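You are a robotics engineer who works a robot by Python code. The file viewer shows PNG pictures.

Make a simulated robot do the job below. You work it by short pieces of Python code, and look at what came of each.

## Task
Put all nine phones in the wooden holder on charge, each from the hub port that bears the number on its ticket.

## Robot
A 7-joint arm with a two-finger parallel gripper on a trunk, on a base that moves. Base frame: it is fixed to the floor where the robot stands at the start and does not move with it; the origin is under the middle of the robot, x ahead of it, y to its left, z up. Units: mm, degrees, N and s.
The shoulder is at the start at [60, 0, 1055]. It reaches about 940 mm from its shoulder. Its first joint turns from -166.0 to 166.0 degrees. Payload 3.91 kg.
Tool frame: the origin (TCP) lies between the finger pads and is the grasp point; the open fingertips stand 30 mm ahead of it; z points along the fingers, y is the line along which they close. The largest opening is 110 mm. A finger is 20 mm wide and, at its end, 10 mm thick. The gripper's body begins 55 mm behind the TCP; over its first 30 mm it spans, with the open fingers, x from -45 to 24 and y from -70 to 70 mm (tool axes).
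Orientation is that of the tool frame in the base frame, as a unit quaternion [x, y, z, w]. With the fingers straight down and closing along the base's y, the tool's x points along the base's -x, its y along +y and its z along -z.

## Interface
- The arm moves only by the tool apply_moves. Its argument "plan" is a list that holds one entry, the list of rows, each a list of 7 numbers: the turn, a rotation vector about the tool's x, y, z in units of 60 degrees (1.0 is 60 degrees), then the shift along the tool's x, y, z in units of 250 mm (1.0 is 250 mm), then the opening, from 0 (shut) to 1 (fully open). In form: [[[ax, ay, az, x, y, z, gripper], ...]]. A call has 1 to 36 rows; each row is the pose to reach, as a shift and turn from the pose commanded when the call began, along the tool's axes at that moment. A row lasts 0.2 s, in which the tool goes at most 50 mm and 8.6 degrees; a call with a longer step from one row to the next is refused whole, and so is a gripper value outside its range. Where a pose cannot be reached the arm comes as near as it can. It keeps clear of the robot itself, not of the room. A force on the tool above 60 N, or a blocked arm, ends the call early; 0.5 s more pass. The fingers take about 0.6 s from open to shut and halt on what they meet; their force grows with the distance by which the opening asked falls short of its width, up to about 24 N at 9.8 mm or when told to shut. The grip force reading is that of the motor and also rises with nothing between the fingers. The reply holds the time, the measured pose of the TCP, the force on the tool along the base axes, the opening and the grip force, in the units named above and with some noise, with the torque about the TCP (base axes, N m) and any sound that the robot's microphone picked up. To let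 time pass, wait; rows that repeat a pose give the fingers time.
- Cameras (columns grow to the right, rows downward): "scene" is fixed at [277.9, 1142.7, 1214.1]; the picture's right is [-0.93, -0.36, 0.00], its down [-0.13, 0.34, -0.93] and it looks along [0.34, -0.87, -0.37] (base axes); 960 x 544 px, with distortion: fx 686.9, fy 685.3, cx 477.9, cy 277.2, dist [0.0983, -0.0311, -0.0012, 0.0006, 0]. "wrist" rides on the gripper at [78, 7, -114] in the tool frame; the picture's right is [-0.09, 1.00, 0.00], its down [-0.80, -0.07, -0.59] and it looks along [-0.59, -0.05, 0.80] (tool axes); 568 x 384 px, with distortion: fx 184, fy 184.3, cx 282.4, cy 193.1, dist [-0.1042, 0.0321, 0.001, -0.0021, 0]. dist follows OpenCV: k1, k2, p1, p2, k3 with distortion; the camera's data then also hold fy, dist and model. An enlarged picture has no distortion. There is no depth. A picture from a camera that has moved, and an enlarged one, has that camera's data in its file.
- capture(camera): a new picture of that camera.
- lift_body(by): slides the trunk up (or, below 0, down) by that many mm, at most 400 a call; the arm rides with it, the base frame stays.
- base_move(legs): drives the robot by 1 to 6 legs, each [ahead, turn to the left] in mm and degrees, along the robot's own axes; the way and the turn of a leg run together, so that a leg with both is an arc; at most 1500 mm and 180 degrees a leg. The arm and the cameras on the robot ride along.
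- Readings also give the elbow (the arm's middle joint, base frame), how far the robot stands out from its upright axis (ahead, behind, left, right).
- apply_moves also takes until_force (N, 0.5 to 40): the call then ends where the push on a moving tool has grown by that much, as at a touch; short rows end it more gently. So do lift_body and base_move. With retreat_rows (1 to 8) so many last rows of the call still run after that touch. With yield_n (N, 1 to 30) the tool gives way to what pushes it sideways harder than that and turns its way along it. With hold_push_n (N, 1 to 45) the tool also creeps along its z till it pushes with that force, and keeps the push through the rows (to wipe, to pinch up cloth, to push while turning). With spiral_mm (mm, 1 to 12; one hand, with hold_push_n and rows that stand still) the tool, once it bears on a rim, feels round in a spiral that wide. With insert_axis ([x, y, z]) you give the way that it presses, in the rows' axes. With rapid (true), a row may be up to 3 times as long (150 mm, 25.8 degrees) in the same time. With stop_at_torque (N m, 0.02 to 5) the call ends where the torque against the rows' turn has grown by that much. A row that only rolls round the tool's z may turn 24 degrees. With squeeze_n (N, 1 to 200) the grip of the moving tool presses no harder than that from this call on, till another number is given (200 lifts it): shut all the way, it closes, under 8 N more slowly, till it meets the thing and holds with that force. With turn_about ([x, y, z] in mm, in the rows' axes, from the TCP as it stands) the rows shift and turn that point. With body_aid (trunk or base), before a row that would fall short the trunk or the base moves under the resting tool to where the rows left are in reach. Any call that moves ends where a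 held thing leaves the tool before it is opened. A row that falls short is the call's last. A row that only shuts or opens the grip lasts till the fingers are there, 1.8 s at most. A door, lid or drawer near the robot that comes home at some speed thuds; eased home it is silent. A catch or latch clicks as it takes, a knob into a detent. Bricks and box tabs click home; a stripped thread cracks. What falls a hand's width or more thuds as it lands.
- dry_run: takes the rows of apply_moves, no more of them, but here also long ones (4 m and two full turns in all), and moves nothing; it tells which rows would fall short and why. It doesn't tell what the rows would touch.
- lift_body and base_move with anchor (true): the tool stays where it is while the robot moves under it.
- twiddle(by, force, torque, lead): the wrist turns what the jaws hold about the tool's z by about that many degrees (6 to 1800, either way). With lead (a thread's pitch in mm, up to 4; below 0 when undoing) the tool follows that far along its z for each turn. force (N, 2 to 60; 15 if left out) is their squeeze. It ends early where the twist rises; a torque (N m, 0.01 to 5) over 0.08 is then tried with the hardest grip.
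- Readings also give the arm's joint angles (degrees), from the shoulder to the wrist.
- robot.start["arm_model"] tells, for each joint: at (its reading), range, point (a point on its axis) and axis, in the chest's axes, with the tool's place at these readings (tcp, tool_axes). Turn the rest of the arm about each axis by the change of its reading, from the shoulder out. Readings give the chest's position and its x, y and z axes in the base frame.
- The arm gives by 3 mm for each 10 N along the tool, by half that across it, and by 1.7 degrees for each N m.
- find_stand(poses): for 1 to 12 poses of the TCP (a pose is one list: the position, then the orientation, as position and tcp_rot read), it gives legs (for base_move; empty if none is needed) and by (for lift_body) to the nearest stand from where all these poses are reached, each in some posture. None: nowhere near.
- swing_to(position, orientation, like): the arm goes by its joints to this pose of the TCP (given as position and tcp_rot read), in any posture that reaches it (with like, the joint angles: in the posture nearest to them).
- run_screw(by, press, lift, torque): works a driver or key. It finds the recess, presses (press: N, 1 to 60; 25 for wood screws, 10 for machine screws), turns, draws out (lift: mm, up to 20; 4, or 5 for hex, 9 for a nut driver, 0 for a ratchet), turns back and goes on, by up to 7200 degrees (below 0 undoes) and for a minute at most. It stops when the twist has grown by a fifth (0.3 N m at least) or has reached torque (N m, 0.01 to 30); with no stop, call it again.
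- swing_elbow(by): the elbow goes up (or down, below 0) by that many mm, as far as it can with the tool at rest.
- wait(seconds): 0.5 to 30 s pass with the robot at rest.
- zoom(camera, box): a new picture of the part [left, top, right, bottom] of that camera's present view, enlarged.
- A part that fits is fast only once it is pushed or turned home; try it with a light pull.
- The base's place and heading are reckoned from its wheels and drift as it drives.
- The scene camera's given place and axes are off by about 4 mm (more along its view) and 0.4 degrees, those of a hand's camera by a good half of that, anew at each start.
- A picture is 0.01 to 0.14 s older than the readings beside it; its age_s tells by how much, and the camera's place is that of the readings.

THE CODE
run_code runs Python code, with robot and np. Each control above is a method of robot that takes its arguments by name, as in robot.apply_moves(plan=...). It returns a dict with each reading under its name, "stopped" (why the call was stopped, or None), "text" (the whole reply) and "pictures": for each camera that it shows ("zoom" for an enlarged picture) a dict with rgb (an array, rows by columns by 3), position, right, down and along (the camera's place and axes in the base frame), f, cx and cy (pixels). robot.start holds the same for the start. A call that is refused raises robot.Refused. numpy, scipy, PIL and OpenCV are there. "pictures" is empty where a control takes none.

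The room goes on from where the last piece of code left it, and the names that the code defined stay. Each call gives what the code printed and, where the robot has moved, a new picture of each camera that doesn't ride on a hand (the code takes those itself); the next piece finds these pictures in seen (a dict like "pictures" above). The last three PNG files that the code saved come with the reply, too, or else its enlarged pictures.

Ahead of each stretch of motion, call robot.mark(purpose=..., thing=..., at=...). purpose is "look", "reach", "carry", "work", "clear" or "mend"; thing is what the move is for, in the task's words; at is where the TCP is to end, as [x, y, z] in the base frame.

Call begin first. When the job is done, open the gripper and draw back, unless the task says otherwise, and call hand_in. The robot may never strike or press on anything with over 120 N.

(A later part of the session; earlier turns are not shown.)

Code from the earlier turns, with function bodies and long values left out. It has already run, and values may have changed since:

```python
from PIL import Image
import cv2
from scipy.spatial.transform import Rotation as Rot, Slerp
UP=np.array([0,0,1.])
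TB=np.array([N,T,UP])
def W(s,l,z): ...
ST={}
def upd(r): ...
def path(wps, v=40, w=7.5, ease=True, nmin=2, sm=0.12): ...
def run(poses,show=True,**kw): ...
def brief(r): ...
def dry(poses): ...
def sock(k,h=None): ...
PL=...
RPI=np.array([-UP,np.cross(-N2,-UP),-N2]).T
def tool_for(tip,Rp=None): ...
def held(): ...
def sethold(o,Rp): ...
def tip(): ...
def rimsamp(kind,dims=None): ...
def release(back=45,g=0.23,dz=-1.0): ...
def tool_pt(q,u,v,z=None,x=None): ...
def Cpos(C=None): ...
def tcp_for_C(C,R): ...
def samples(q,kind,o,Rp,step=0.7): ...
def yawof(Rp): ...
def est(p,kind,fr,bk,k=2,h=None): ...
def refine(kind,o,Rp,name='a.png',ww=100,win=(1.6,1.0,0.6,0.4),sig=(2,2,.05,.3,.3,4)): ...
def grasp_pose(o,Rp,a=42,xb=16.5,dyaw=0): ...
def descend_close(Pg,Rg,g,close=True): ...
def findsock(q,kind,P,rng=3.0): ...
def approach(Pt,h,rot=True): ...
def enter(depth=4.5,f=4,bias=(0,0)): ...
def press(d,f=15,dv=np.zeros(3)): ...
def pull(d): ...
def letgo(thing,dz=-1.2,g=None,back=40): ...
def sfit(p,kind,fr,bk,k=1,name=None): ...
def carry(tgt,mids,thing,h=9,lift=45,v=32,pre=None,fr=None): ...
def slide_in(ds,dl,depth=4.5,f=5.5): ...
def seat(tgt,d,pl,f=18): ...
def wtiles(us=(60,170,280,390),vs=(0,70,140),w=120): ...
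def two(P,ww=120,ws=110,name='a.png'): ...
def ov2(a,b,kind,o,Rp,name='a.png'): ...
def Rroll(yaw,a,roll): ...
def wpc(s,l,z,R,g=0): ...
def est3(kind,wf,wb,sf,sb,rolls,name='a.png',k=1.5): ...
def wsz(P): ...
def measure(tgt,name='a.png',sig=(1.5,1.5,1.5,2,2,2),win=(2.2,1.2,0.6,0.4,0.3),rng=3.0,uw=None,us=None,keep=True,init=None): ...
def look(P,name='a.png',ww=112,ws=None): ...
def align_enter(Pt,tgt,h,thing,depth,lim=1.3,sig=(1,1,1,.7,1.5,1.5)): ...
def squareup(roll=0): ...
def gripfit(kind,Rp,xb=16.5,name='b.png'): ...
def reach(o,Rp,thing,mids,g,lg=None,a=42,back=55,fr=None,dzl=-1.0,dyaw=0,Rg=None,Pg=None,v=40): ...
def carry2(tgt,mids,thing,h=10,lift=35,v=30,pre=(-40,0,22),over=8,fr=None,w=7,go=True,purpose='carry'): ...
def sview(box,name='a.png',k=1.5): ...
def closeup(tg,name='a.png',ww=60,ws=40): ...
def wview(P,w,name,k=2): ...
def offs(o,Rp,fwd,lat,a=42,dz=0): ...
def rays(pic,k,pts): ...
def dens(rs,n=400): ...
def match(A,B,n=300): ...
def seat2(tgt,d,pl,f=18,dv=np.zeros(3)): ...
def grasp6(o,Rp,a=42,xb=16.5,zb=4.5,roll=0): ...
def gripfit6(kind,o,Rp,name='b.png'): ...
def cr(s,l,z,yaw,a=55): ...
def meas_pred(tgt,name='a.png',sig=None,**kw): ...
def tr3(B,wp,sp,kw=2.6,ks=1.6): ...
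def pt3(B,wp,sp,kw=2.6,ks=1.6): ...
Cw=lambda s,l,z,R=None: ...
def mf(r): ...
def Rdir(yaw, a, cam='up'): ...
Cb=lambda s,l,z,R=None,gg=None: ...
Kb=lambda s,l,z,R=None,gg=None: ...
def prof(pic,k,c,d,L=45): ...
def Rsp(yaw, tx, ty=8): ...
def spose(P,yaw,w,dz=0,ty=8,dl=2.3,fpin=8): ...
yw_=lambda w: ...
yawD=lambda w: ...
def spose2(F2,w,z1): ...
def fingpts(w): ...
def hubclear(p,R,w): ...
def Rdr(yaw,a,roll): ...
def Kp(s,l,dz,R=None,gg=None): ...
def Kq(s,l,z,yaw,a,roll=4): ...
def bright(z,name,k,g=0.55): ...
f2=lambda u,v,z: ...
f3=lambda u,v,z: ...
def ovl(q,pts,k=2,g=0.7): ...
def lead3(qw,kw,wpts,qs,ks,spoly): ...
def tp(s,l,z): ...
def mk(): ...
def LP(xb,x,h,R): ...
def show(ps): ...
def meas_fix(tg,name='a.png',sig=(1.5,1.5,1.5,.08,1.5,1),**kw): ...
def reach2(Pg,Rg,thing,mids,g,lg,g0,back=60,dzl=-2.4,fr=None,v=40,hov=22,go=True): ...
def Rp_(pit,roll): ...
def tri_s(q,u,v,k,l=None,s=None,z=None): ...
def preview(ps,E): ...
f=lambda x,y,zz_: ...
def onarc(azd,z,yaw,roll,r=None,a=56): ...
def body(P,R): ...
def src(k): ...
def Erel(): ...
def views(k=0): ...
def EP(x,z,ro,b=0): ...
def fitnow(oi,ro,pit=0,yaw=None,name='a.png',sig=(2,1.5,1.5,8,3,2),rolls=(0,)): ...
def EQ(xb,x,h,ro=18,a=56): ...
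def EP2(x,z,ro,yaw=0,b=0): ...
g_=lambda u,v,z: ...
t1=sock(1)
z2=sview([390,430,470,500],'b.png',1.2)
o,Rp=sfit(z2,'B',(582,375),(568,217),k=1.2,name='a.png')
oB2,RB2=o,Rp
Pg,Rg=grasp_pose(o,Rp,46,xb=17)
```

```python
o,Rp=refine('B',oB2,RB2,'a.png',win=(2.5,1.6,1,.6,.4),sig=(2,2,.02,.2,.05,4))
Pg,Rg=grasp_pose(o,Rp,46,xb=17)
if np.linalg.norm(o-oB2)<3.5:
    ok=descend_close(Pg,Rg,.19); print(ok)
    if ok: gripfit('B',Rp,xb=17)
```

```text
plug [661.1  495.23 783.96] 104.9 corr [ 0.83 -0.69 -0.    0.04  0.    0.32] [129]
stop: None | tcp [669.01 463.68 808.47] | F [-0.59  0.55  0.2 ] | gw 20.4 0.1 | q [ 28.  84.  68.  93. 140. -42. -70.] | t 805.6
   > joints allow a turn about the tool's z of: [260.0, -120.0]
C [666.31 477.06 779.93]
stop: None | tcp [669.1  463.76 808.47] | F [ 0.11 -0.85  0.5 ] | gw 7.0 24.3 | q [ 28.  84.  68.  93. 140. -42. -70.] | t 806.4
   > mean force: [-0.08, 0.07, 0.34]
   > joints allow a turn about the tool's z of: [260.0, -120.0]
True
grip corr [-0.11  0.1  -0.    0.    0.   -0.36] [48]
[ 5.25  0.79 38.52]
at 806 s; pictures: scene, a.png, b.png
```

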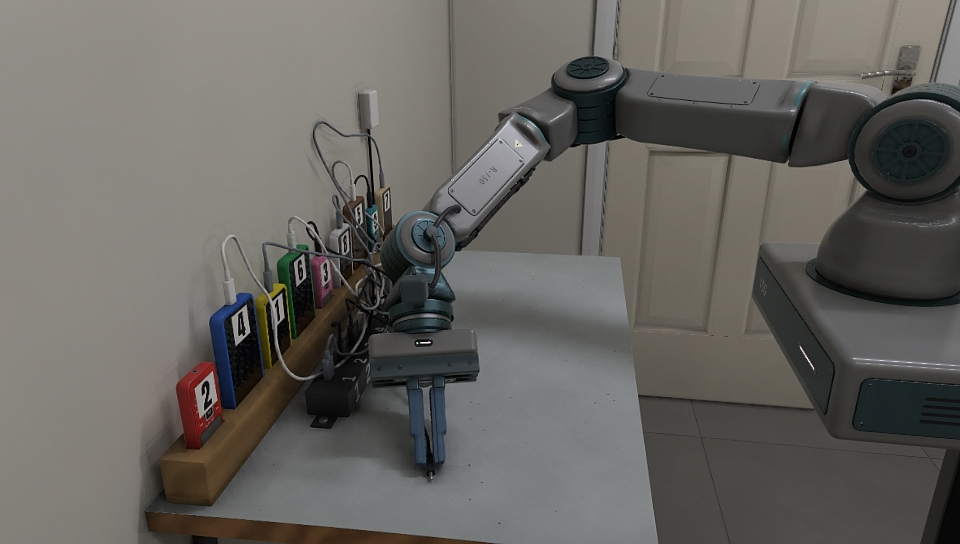

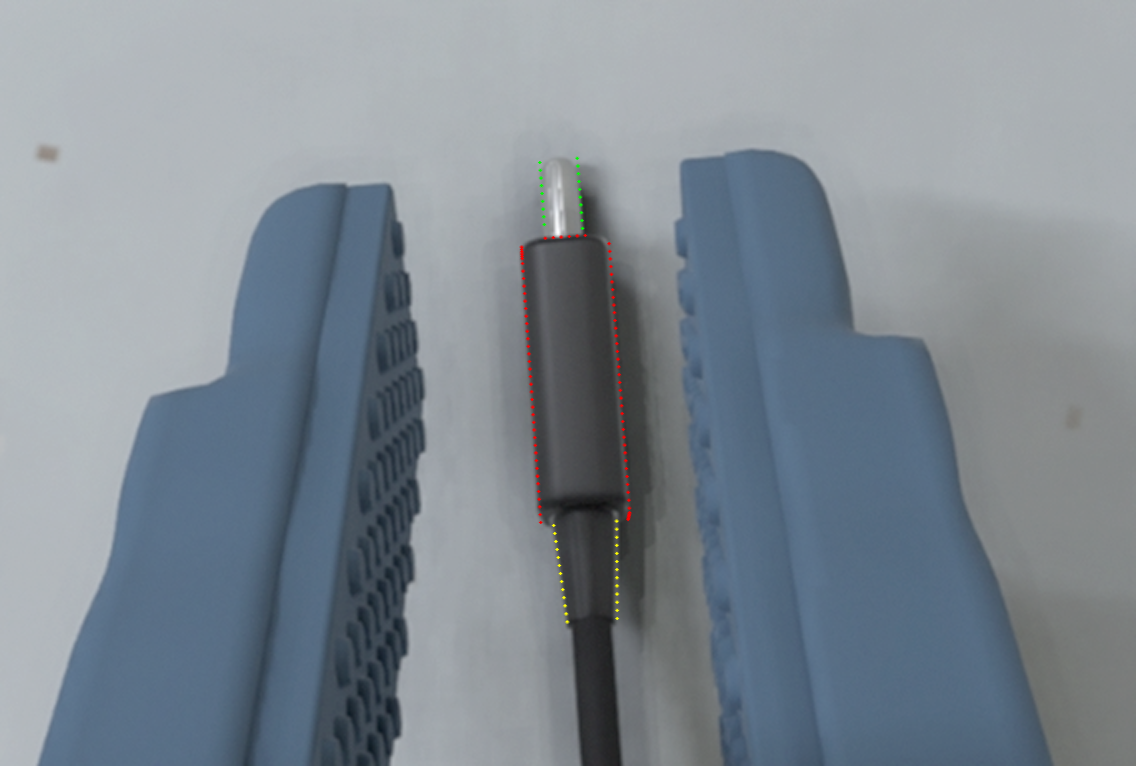

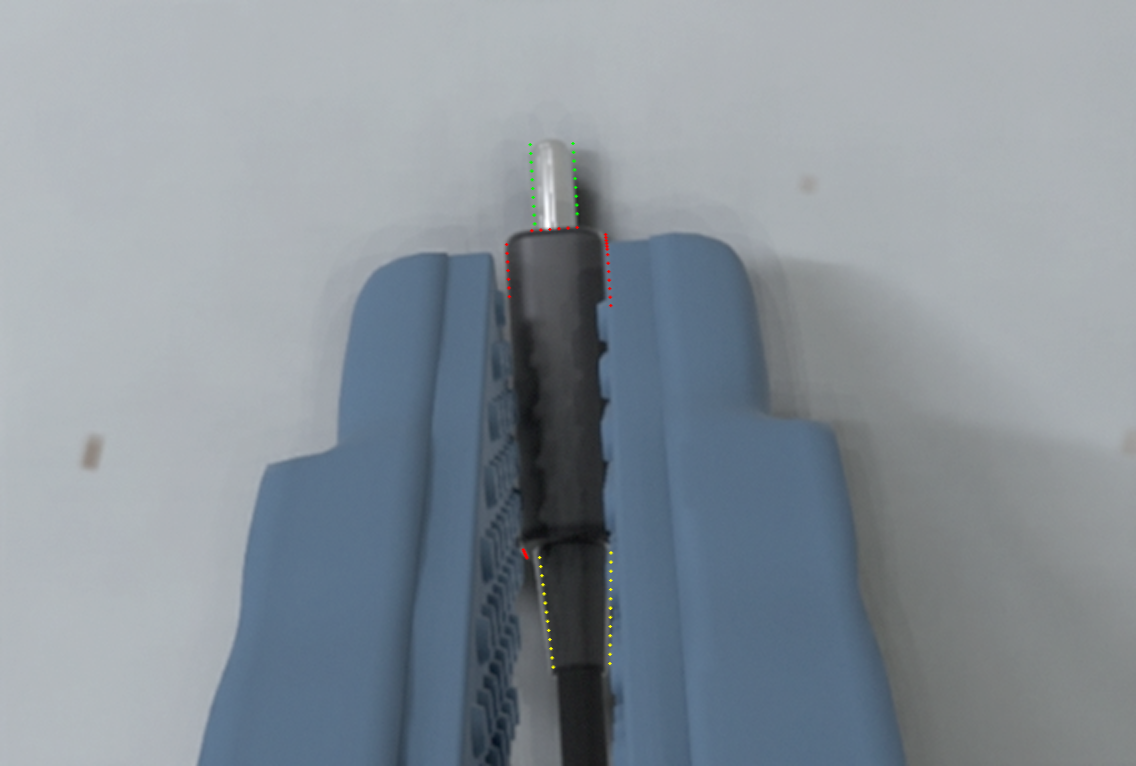

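```python
sview([100,150,480,470],'a.png',3)
```

```text
at 806 s; pictures: none, as the robot has not moved
```

```python
sview([100,150,500,480],'a.png',1.5)
c=robot.capture(camera='wrist')['pictures']['wrist']
Image.fromarray(cv2.resize(np.clip(255*(c['rgb']/255.)**0.8,0,255).astype(np.uint8),None,fx=2.2,fy=2.2,interpolation=cv2.INTER_CUBIC)).save('b.png')
body(ST['p'],ST['R']); o,Rp=held(); print(TB@o, TB@Rp, TB@tip()); print(PL['B']); print(TB@RPI); t2=sock(2); print(TB@t2)
Pi,Ri=tool_for(t2+10*UP); body(Pi,Ri); print(TB@Ri); print(TB@ST['R'])
print(np.degrees(Rot.from_matrix(ST['R'].T@Ri).as_rotvec()))
```

```text
tcp [669. 464. 808.] wrist [706. 326. 956.] palm [747. 428. 832.] [620. 393. 831.] [758. 387. 875.] [631. 353. 875.] blk [688. 396. 817.] tips [678. 480. 780.] [653. 474. 780.] [687. 483. 780.] [644. 471. 780.]
[661.91 493.42 784.38] [[-0.25 -0.97 -0.  ]
 [ 0.97 -0.25 -0.  ]
 [-0.   -0.    1.  ]] [659.65 502.03 784.38]
{'L': 25, 'Wd': 7.9, 'Th': 7.9, 'ml': 8.9, 'mw': 3.45, 'mt': 3.45, 'r': 1.8}
[[ 0.   -0.01 -1.  ]
 [ 0.   -1.    0.01]
 [-1.    0.    0.  ]]
[873.16 518.9  896.99]
tcp [849. 518. 946.] wrist [ 701.  520. 1089.] palm [ 826.  585. 1001.] [ 826.  453. 1002.] [ 783.  586. 1043.] [ 783.  454. 1044.] blk [ 841.  519. 1017.] tips [878. 531. 933.] [878. 505. 933.] [878. 540. 933.] [877. 496. 933.]
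[[-0.69  0.01  0.72]
 [-0.    1.   -0.01]
 [-0.72 -0.01 -0.69]]
[[-0.19  0.97 -0.18]
 [ 0.69  0.26  0.67]
 [ 0.69  0.   -0.72]]
[ -0.99 -76.15 -81.69]
at 806 s; pictures: a.png, b.png
```

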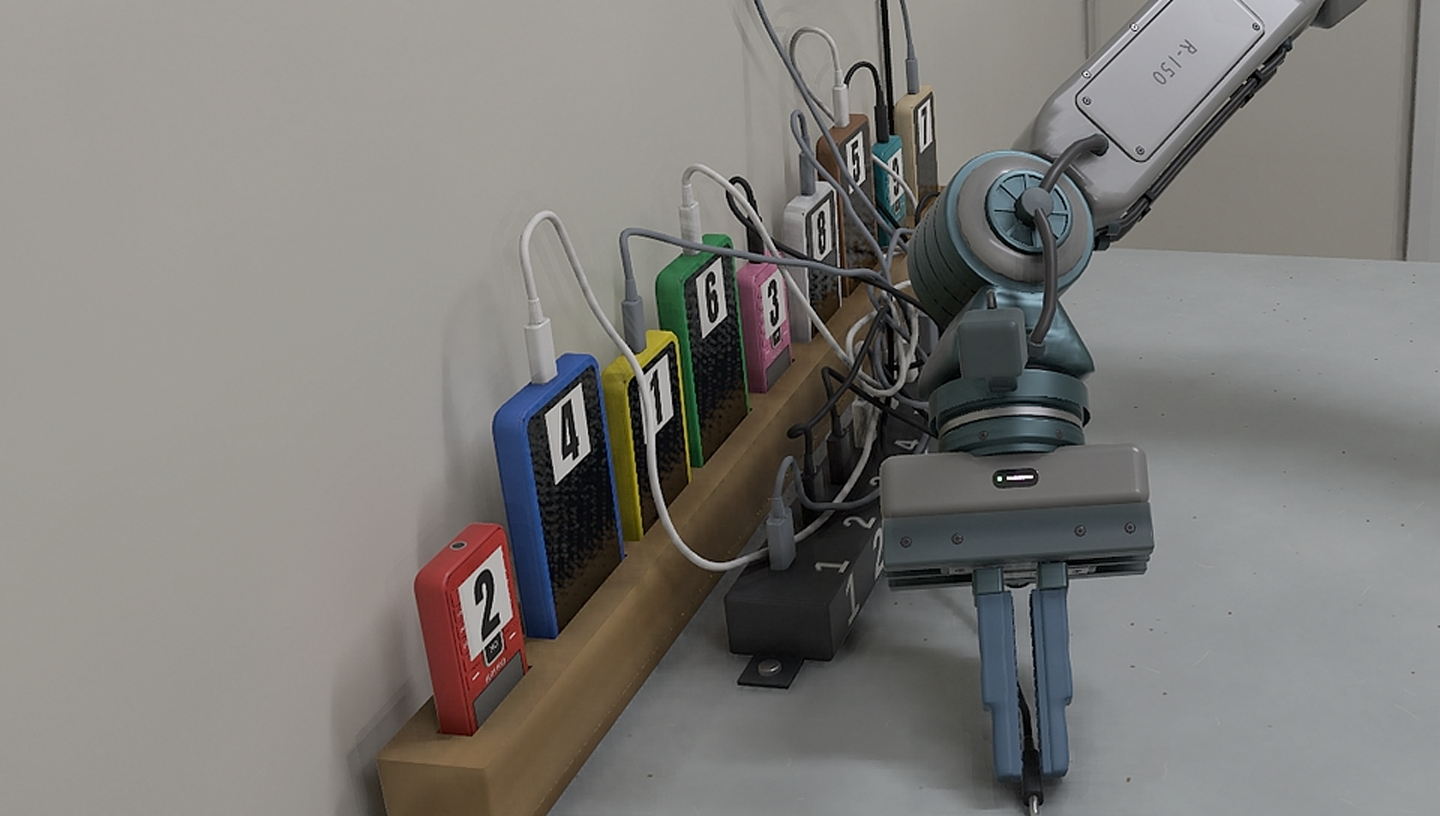

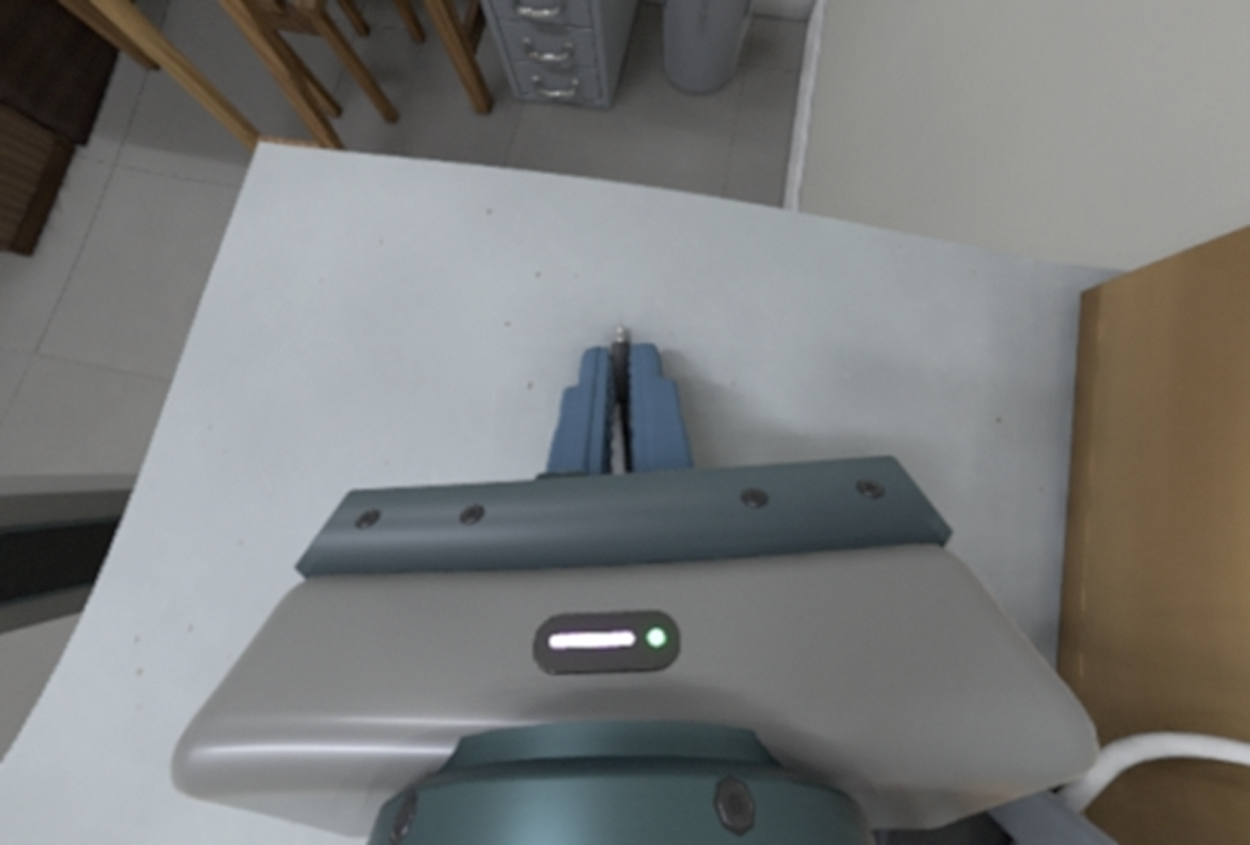

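```python
R0_=ST['R'].copy(); p0=ST['p'].copy()
def Ryp(dy,pt): return Rot.from_rotvec(np.radians(dy)*UP).as_matrix()@R0_@Rot.from_rotvec([0,np.radians(pt),0]).as_matrix()
for sgn in (1,-1): print(sgn,np.degrees(Rot.from_matrix(Ryp(75,sgn*90).T@Ri).magnitude()))
U_=W(805,215,880)
wps=[(W(672,466,836),Ryp(8,-2),0),(W(690,470,880),Ryp(38,-22),0),(W(735,470,928),Ryp(64,-60),0),(W(795,476,956),Ri,0)]
ps=path(wps,v=30,w=7.5); preview(ps,U_); 
for p,R,g in ps[::3]: body(p,R)
dry(ps+[(Pi,Ri,0)])
```

```text
1 179.997530460194
-1 0.7394944331498935
tip [659. 502. 794.] rel [672. 460. 794.] dist 292 tool dir [-0.48  0.17 -0.86] palmR [624. 392. 842.] [614. 425. 875.] palmL [739. 466. 875.] blk [692. 398. 828.] cam [683. 446. 955.]
tip [658. 501. 807.] rel [676. 461. 810.] dist 287 tool dir [-0.57  0.07 -0.82] palmR [634. 390. 859.] [619. 423. 890.] palmL [740. 476. 891.] blk [701. 402. 846.] cam [684. 454. 971.]
tip [659. 499. 818.] rel [681. 461. 823.] dist 282 tool dir [-0.65 -0.05 -0.76] palmR [645. 388. 874.] [625. 421. 903.] palmL [740. 487. 906.] blk [711. 407. 863.] cam [684. 463. 984.]
tip [661. 496. 824.] rel [686. 461. 832.] dist 278 tool dir [-0.71 -0.18 -0.68] palmR [656. 388. 887.] [631. 420. 913.] palmL [738. 498. 916.] blk [720. 413. 877.] cam [681. 472. 993.]
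tip [663. 493. 831.] rel [691. 461. 842.] dist 274 tool dir [-0.75 -0.3  -0.58] palmR [667. 388. 899.] [638. 419. 923.] palmL [735. 508. 926.] blk [728. 419. 891.] cam [ 678.  481. 1002.]
tip [666. 490. 838.] rel [697. 462. 852.] dist 271 tool dir [-0.77 -0.42 -0.48] palmR [677. 390. 912.] [644. 418. 932.] palmL [731. 517. 934.] blk [735. 427. 904.] cam [ 674.  488. 1010.]
tip [672. 486. 844.] rel [704. 462. 862.] dist 268 tool dir [-0.77 -0.52 -0.36] palmR [687. 392. 924.] [650. 418. 941.] palmL [728. 525. 943.] blk [742. 433. 918.] cam [ 668.  494. 1016.]
tip [681. 483. 849.] rel [713. 463. 871.] dist 264 tool dir [-0.75 -0.61 -0.24] palmR [695. 393. 935.] [656. 418. 947.] palmL [725. 530. 951.] blk [747. 439. 932.] cam [ 661.  498. 1020.]
tip [692. 480. 855.] rel [723. 463. 881.] dist 261 tool dir [-0.71 -0.7  -0.12] palmR [703. 395. 946.] [661. 417. 953.] palmL [722. 534. 958.] blk [752. 444. 946.] cam [ 653.  500. 1022.]
tip [703. 478. 861.] rel [732. 463. 890.] dist 259 tool dir [-0.64 -0.77 -0.01] palmR [711. 397. 957.] [667. 416. 958.] palmL [718. 537. 964.] blk [756. 450. 959.] cam [ 646.  501. 1022.]
tip [714. 475. 868.] rel [741. 464. 900.] dist 258 tool dir [-0.54 -0.84  0.09] palmR [718. 399. 967.] [673. 415. 964.] palmL [715. 540. 968.] blk [759. 455. 971.] cam [ 640.  501. 1021.]
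tip [725. 473. 875.] rel [750. 465. 910.] dist 258 tool dir [-0.43 -0.89  0.18] palmR [724. 402. 978.] [679. 414. 969.] palmL [712. 541. 972.] blk [761. 460. 983.] cam [ 635.  499. 1019.]
tip [740. 471. 882.] rel [760. 467. 920.] dist 259 tool dir [-0.3  -0.92  0.24] palmR [732. 404. 987.] [687. 413. 973.] palmL [712. 542. 975.] blk [764. 464. 994.] cam [ 633.  497. 1015.]
tip [757. 472. 889.] rel [774. 469. 930.] dist 260 tool dir [-0.16 -0.95  0.27] palmR [740. 406. 994.] [697. 412. 975.] palmL [716. 543. 976.] blk [ 769.  468. 1003.] cam [ 635.  495. 1009.]
tip [776. 473. 897.] rel [788. 471. 939.] dist 263 tool dir [-0.03 -0.96  0.27] palmR [ 750.  407. 1000.] [709. 412. 976.] palmL [722. 543. 977.] blk [ 775.  471. 1012.] cam [ 640.  492. 1000.]
tip [795. 474. 905.] rel [802. 473. 949.] dist 267 tool dir [ 0.1  -0.97  0.24] palmR [ 759.  409. 1006.] [721. 411. 977.] palmL [729. 543. 977.] blk [ 780.  474. 1019.] cam [647. 489. 991.]
tip [812. 476. 913.] rel [814. 475. 957.] dist 272 tool dir [ 0.2  -0.96  0.2 ] palmR [ 768.  410. 1010.] [733. 411. 977.] palmL [736. 543. 977.] blk [ 784.  476. 1024.] cam [655. 486. 983.]
tip [819. 476. 917.] rel [819. 476. 960.] dist 274 tool dir [ 0.25 -0.95  0.18] palmR [ 772.  411. 1012.] [738. 410. 977.] palmL [739. 542. 976.] blk [ 787.  477. 1027.] cam [659. 484. 979.]
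tcp [670. 465. 818.] wrist [713. 331. 968.] palm [750. 433. 842.] [624. 392. 842.] [763. 393. 886.] [637. 353. 886.] blk [692. 398. 828.] tips [678. 481. 790.] [654. 473. 790.] [687. 484. 790.] [645. 470. 790.]
tcp [680. 468. 855.] wrist [ 743.  375. 1027.] palm [762. 466. 890.] [656. 388. 887.] [781. 439. 940.] [674. 361. 937.] blk [720. 413. 877.] tips [686. 482. 825.] [665. 467. 824.] [693. 488. 825.] [658. 462. 824.]
tcp [693. 470. 882.] wrist [ 747.  426. 1074.] palm [764. 498. 926.] [687. 392. 924.] [781. 485. 983.] [703. 379. 981.] blk [742. 433. 918.] tips [700. 481. 850.] [684. 460. 850.] [705. 489. 851.] [679. 453. 850.]
tcp [714. 470. 905.] wrist [ 717.  460. 1110.] palm [763. 519. 962.] [711. 397. 957.] [ 763.  516. 1022.] [ 712.  394. 1017.] blk [756. 450. 959.] tips [728. 480. 875.] [717. 456. 874.] [731. 488. 876.] [714. 447. 874.]
tcp [738. 470. 928.] wrist [ 679.  480. 1124.] palm [757. 533. 988.] [732. 404. 987.] [ 740.  536. 1046.] [ 715.  406. 1044.] blk [764. 464. 994.] tips [758. 480. 902.] [753. 454. 902.] [760. 489. 902.] [751. 446. 902.]
tcp [778. 474. 948.] wrist [ 653.  481. 1111.] palm [ 767.  541. 1006.] [ 759.  409. 1006.] [ 731.  543. 1054.] [ 723.  411. 1054.] blk [ 780.  474. 1019.] tips [804. 486. 930.] [803. 460. 930.] [805. 495. 930.] [802. 451. 930.]
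every row is in reach
at 806 s; pictures: scene
```

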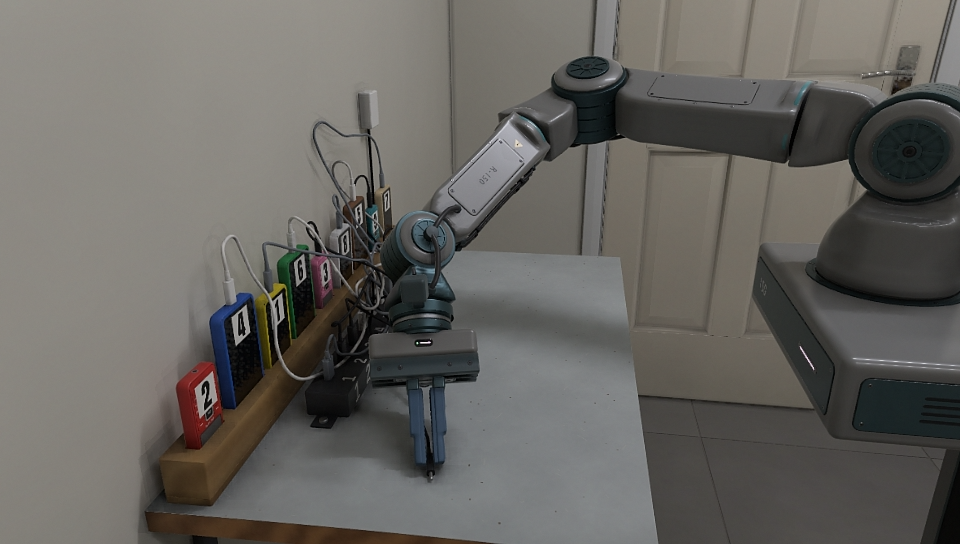

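```python
robot.mark(purpose='carry',thing='small plug of port 2 lead to phone 2',at=Pi.tolist())
r=run(ps)
sview([100,150,500,480],'a.png',1.5); sview([220,190,460,400],'b.png',1.5)
c=robot.capture(camera='wrist')['pictures']['wrist']
Image.fromarray(cv2.resize(np.clip(255*(c['rgb']/255.)**0.8,0,255).astype(np.uint8),None,fx=2.2,fy=2.2,interpolation=cv2.INTER_CUBIC)).save('c.png')
```

```text
stop: None | tcp [794.78 478.55 955.8 ] | F [-0.26 -0.25 -0.7 ] | gw 7.0 24.2 | q [  4.  54.  52.  94.  73. -52. -79.] | t 810.4
   > joints allow a turn about the tool's z of: [300.0, -90.0]
at 810 s; pictures: scene, a.png, b.png, c.png
```

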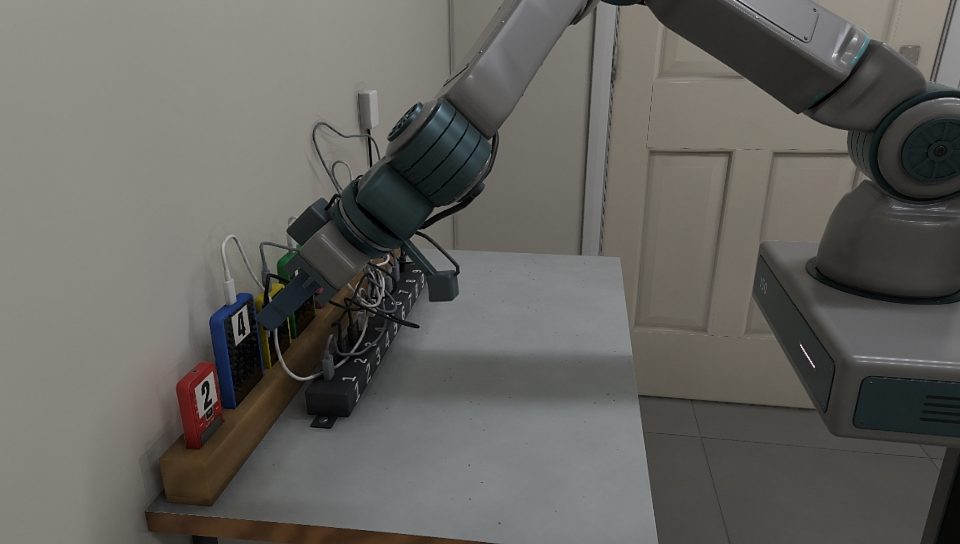

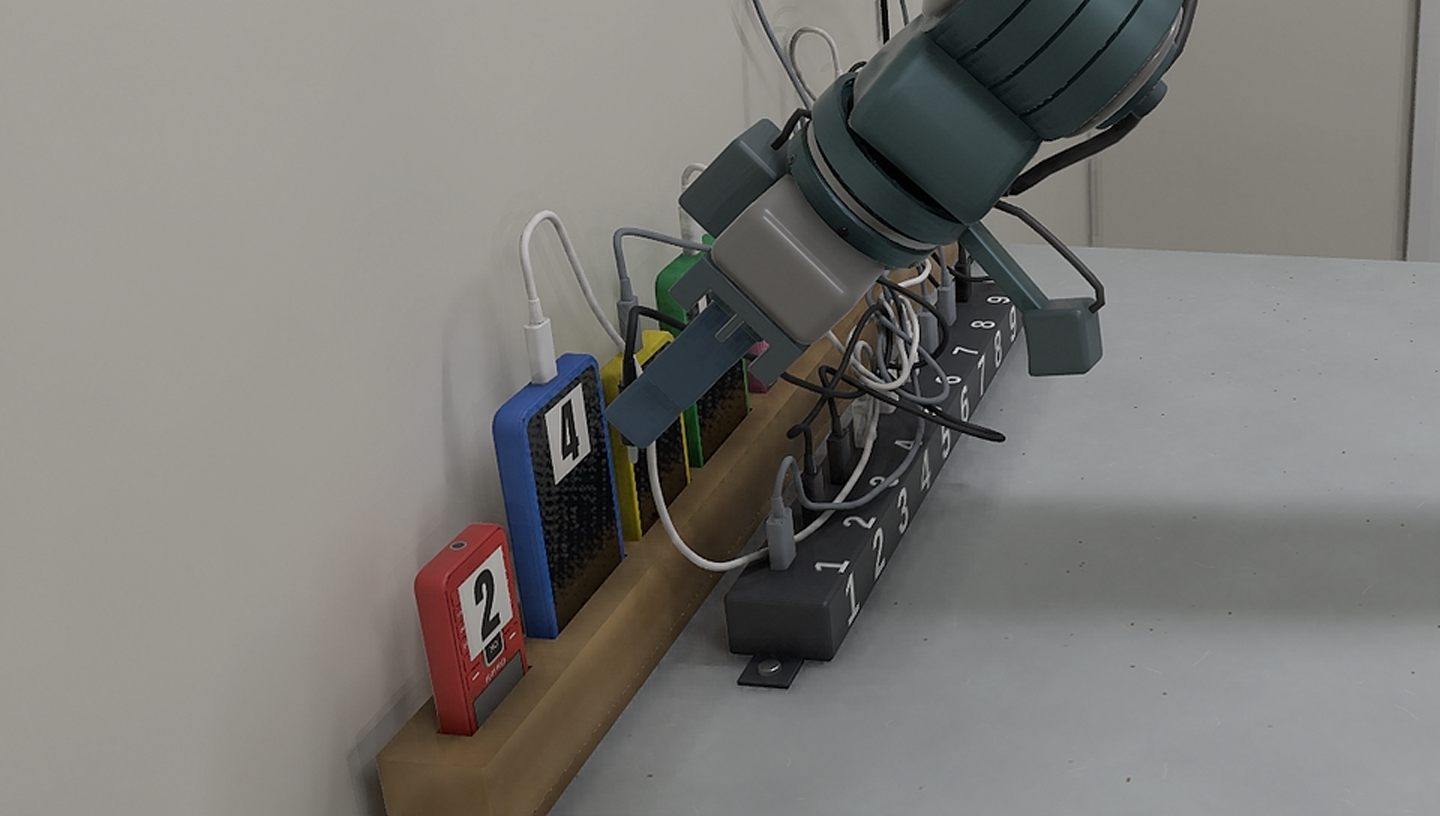

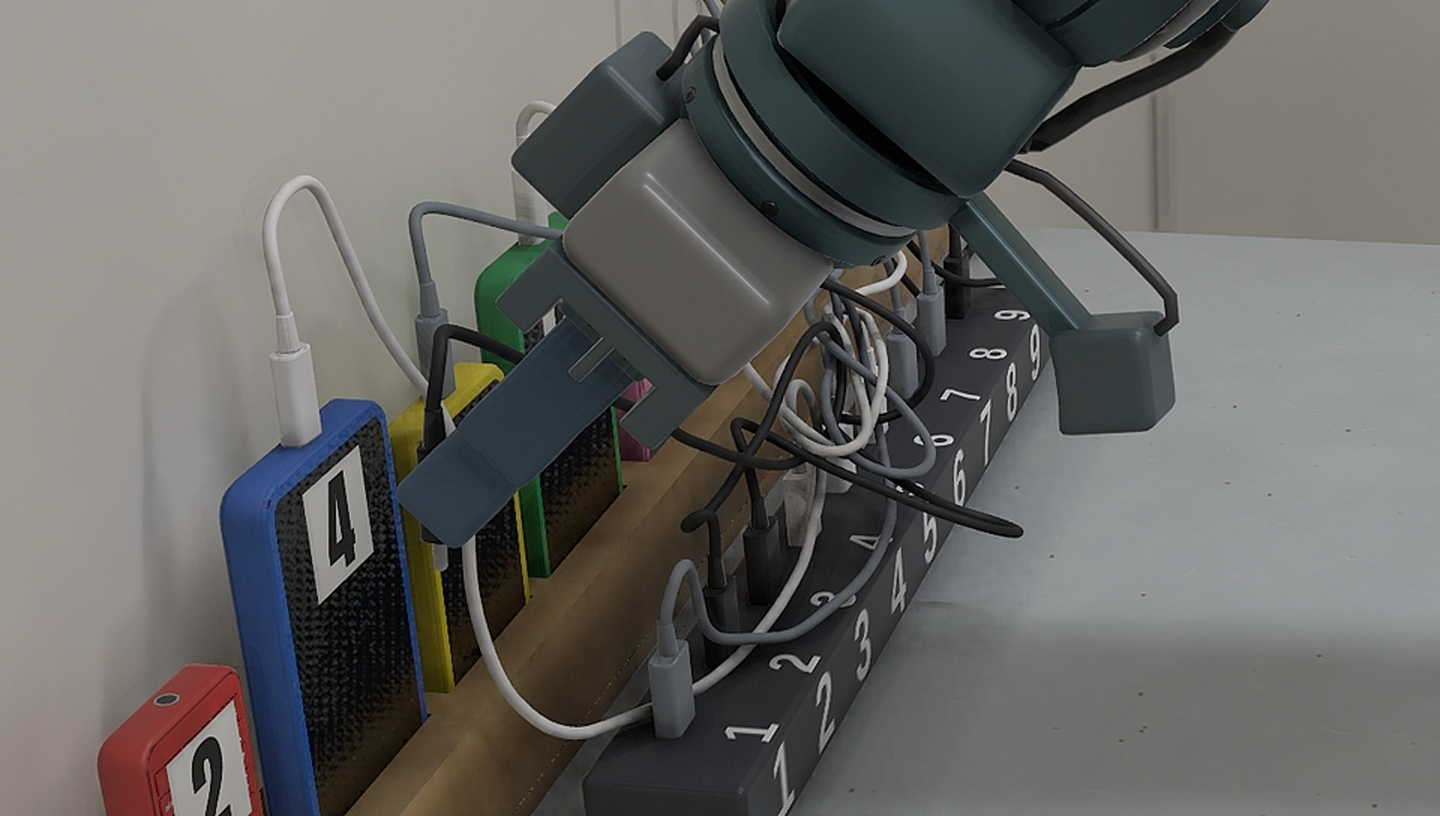

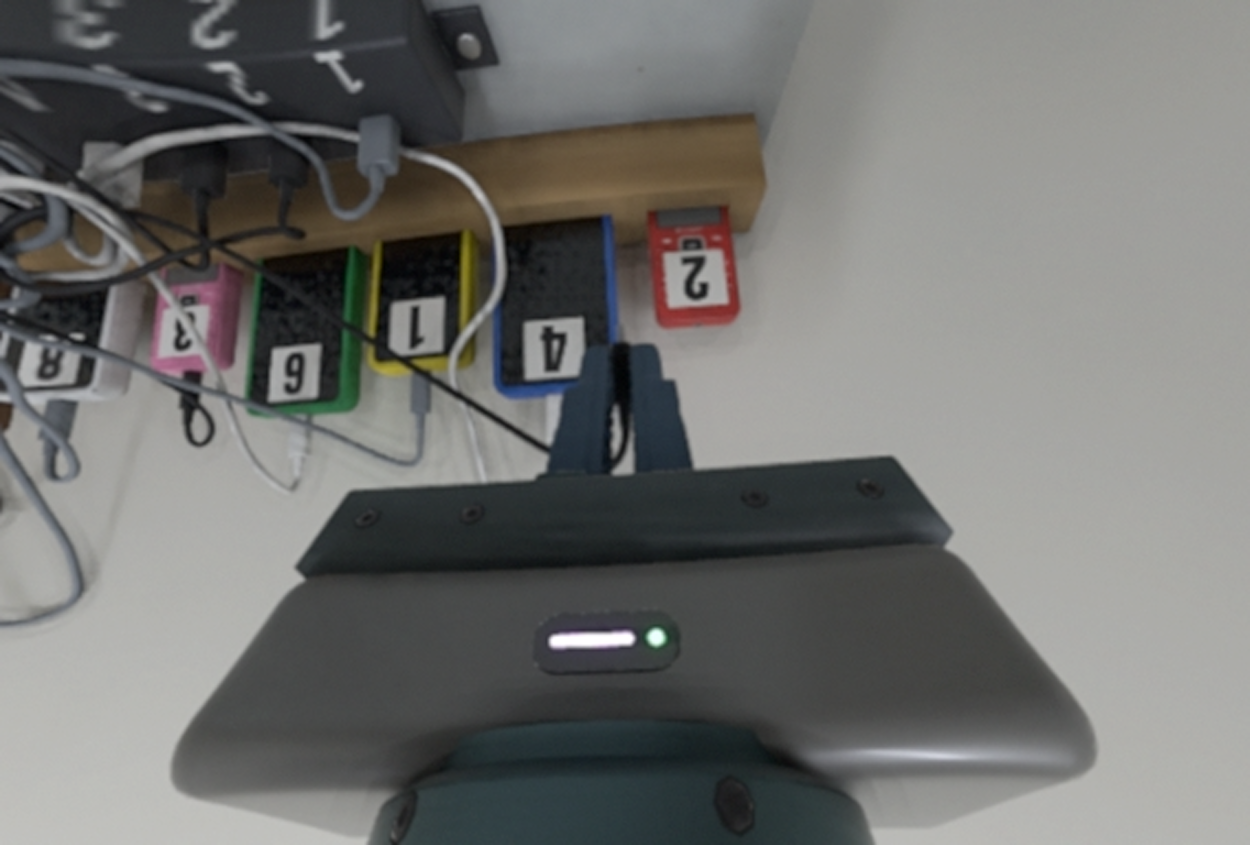

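```python
Pi,Ri=tool_for(t2+10*UP)
ps=path([(W(822,503,953),Ri,0),(Pi,Ri,0)],v=6,w=3)
r=run(ps,until_force=2.0)
print(TB@tip())
if not r['stopped']:
    r=robot.wait(seconds=0.5); upd(r); brief(r)
    Pt=measure(t2,'a.png',sig=(1.5,1.5,1.5,.08,3,1))
sview([220,190,460,400],'b.png',1.5)
c=robot.capture(camera='wrist')['pictures']['wrist']
Image.fromarray(cv2.resize(np.clip(255*(c['rgb']/255.)**0.8,0,255).astype(np.uint8),None,fx=2.2,fy=2.2,interpolation=cv2.INTER_CUBIC)).save('c.png')
```

```text
stop: None | tcp [848.68 517.25 945.59] | F [ 0.65 -1.18 -0.7 ] | gw 7.0 24.1 | q [ -3.  62.  50.  78.  77. -51. -89.] | t 813.9
   > joints allow a turn about the tool's z of: [310.0, -80.0]
[872.88 517.59 906.25]
stop: None | tcp [848.01 517.12 945.7 ] | F [ 0.09 -0.94 -1.3 ] | gw 7.0 24.2 | q [ -3.  62.  50.  78.  77. -51. -89.] | t 814.4
   > mean force: [-0.04, -1.58, -0.8]
fit [ 0.15 -0.07 -0.38  0.    4.91  0.35] [60, 59] | sock [873.56 518.72 897.  ] shift [ 0.4  -0.18  0.01] cam [ 0.3  -0.22  0.69] scores 26 25
tip-socket [ 0.22 -1.49 10.01] ang [-0.59 -5.25  0.16]
at 814 s; pictures: scene, a.png, b.png, c.png
```

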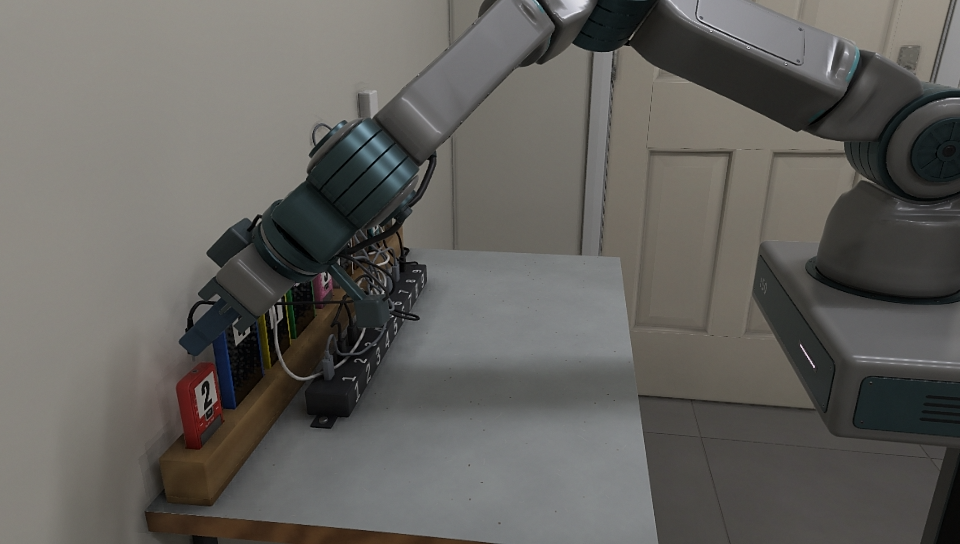

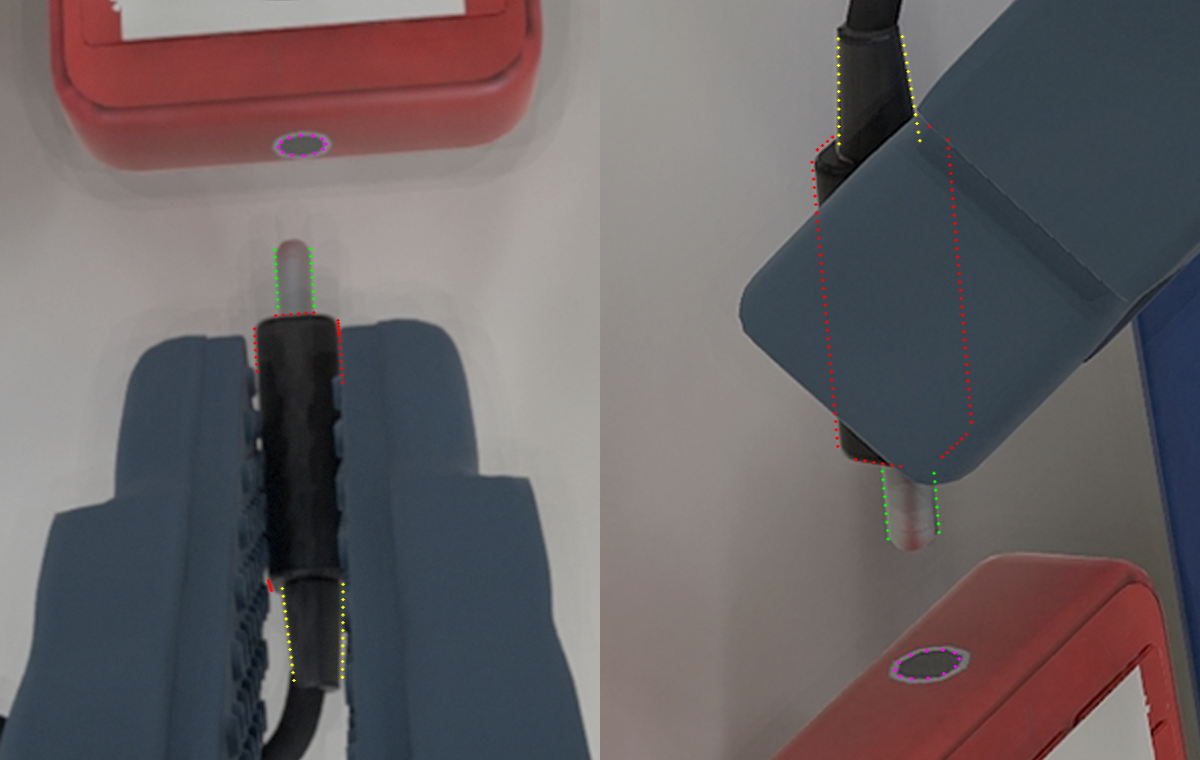

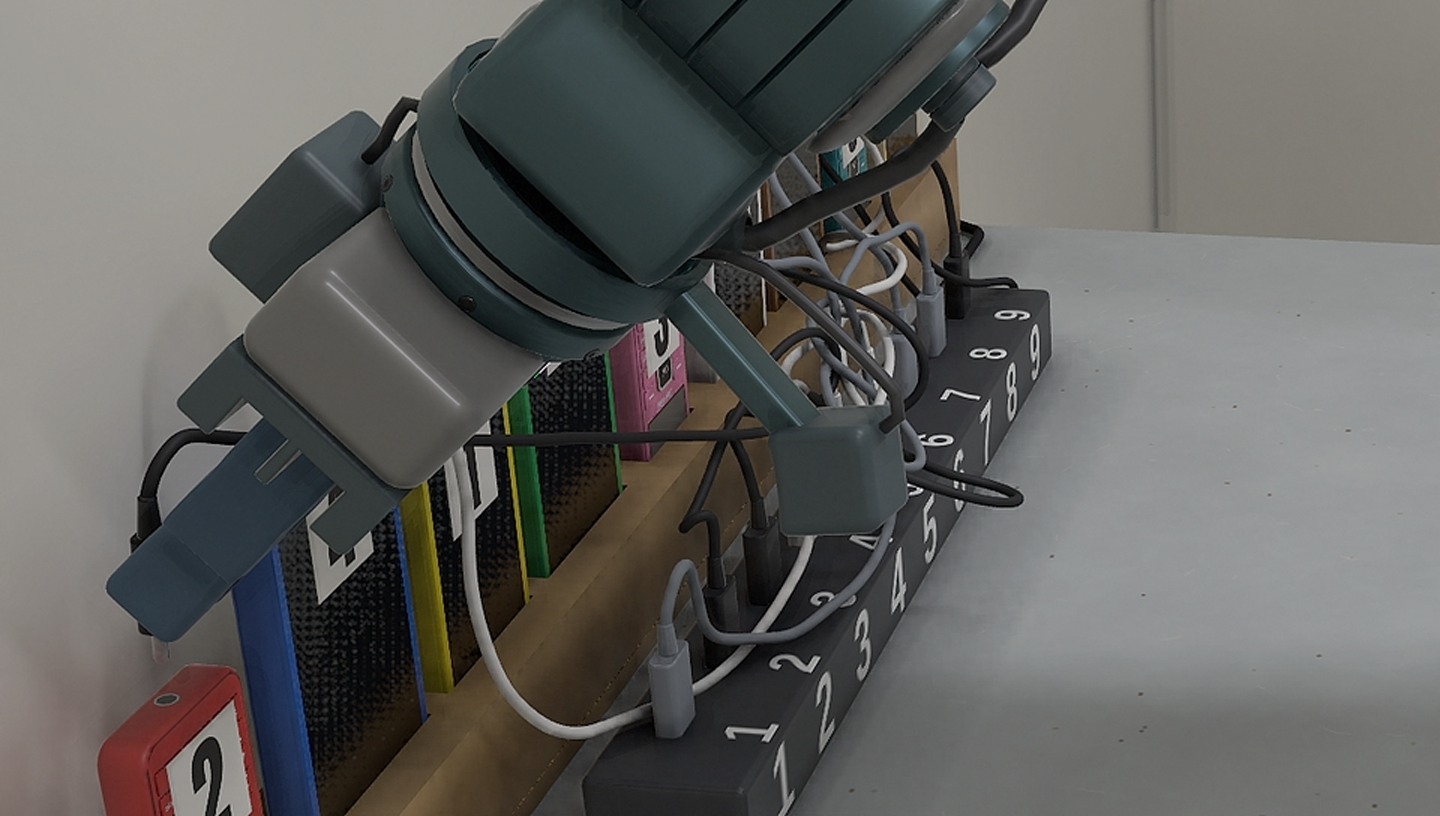

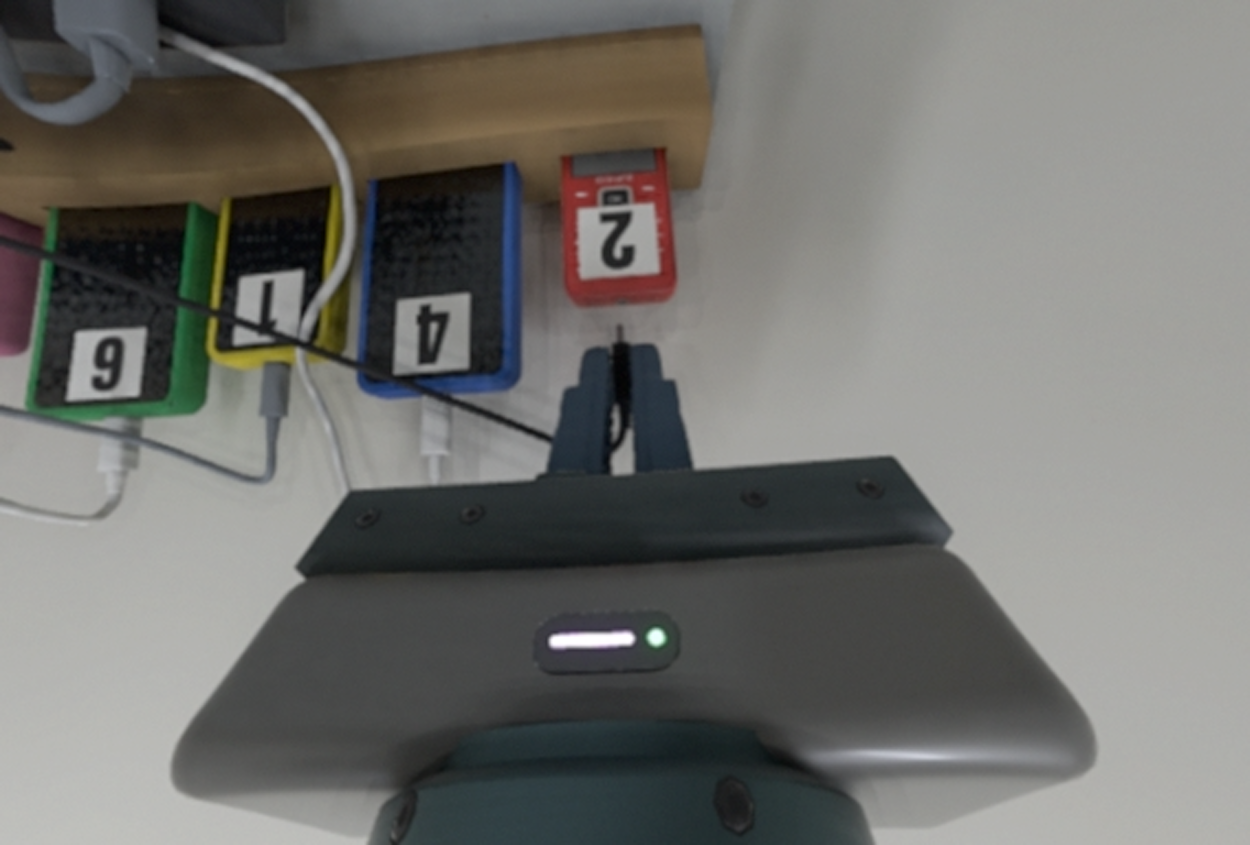

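```python
Pt=align_enter(Pt,t2,5,'small plug of port 2 lead into phone 2',6.0,sig=(1,1,1,.08,1.0,0.6))
```

```text
stop: None | tcp [853.67 519.14 943.38] | F [-1.22 -1.26 -0.4 ] | gw 7.0 24.2 | q [ -3.  64.  52.  73.  85. -53. -98.] | t 815.6
   > joints allow a turn about the tool's z of: [270.0, -70.0]
fit [-1.4   0.15  2.12  0.    0.36  0.25] [52, 55] | sock [872.76 519.24 897.29] shift [-0.4   0.34  0.3 ] cam [ 0.13 -0.07  0.25] scores 30 27
tip-socket [0.48 0.33 6.08] ang [-0.28 -0.01  0.01]
stop: stopped in row 13: the force on the tool changed by as much as was asked; the commanded pose now lies on the row's line, as far along as the tool got | tcp [851.13 517.67 934.7 ] | F [-0.38 -0.32 -0.4 ] | gw 7.0 24.1 | q [ -3.  64.  53.  73.  83. -53. -97.] | t 818.6
   > joints allow a turn about the tool's z of: [270.0, -70.0]
   > stopped in row 13: the force on the tool changed by as much as was asked; the commanded pose now lies on the row's line, as far along as the tool got
moved [-2.54 -1.48 -8.68] h was 6.081015950889309
at 819 s; pictures: scene, a.png, b.png
```

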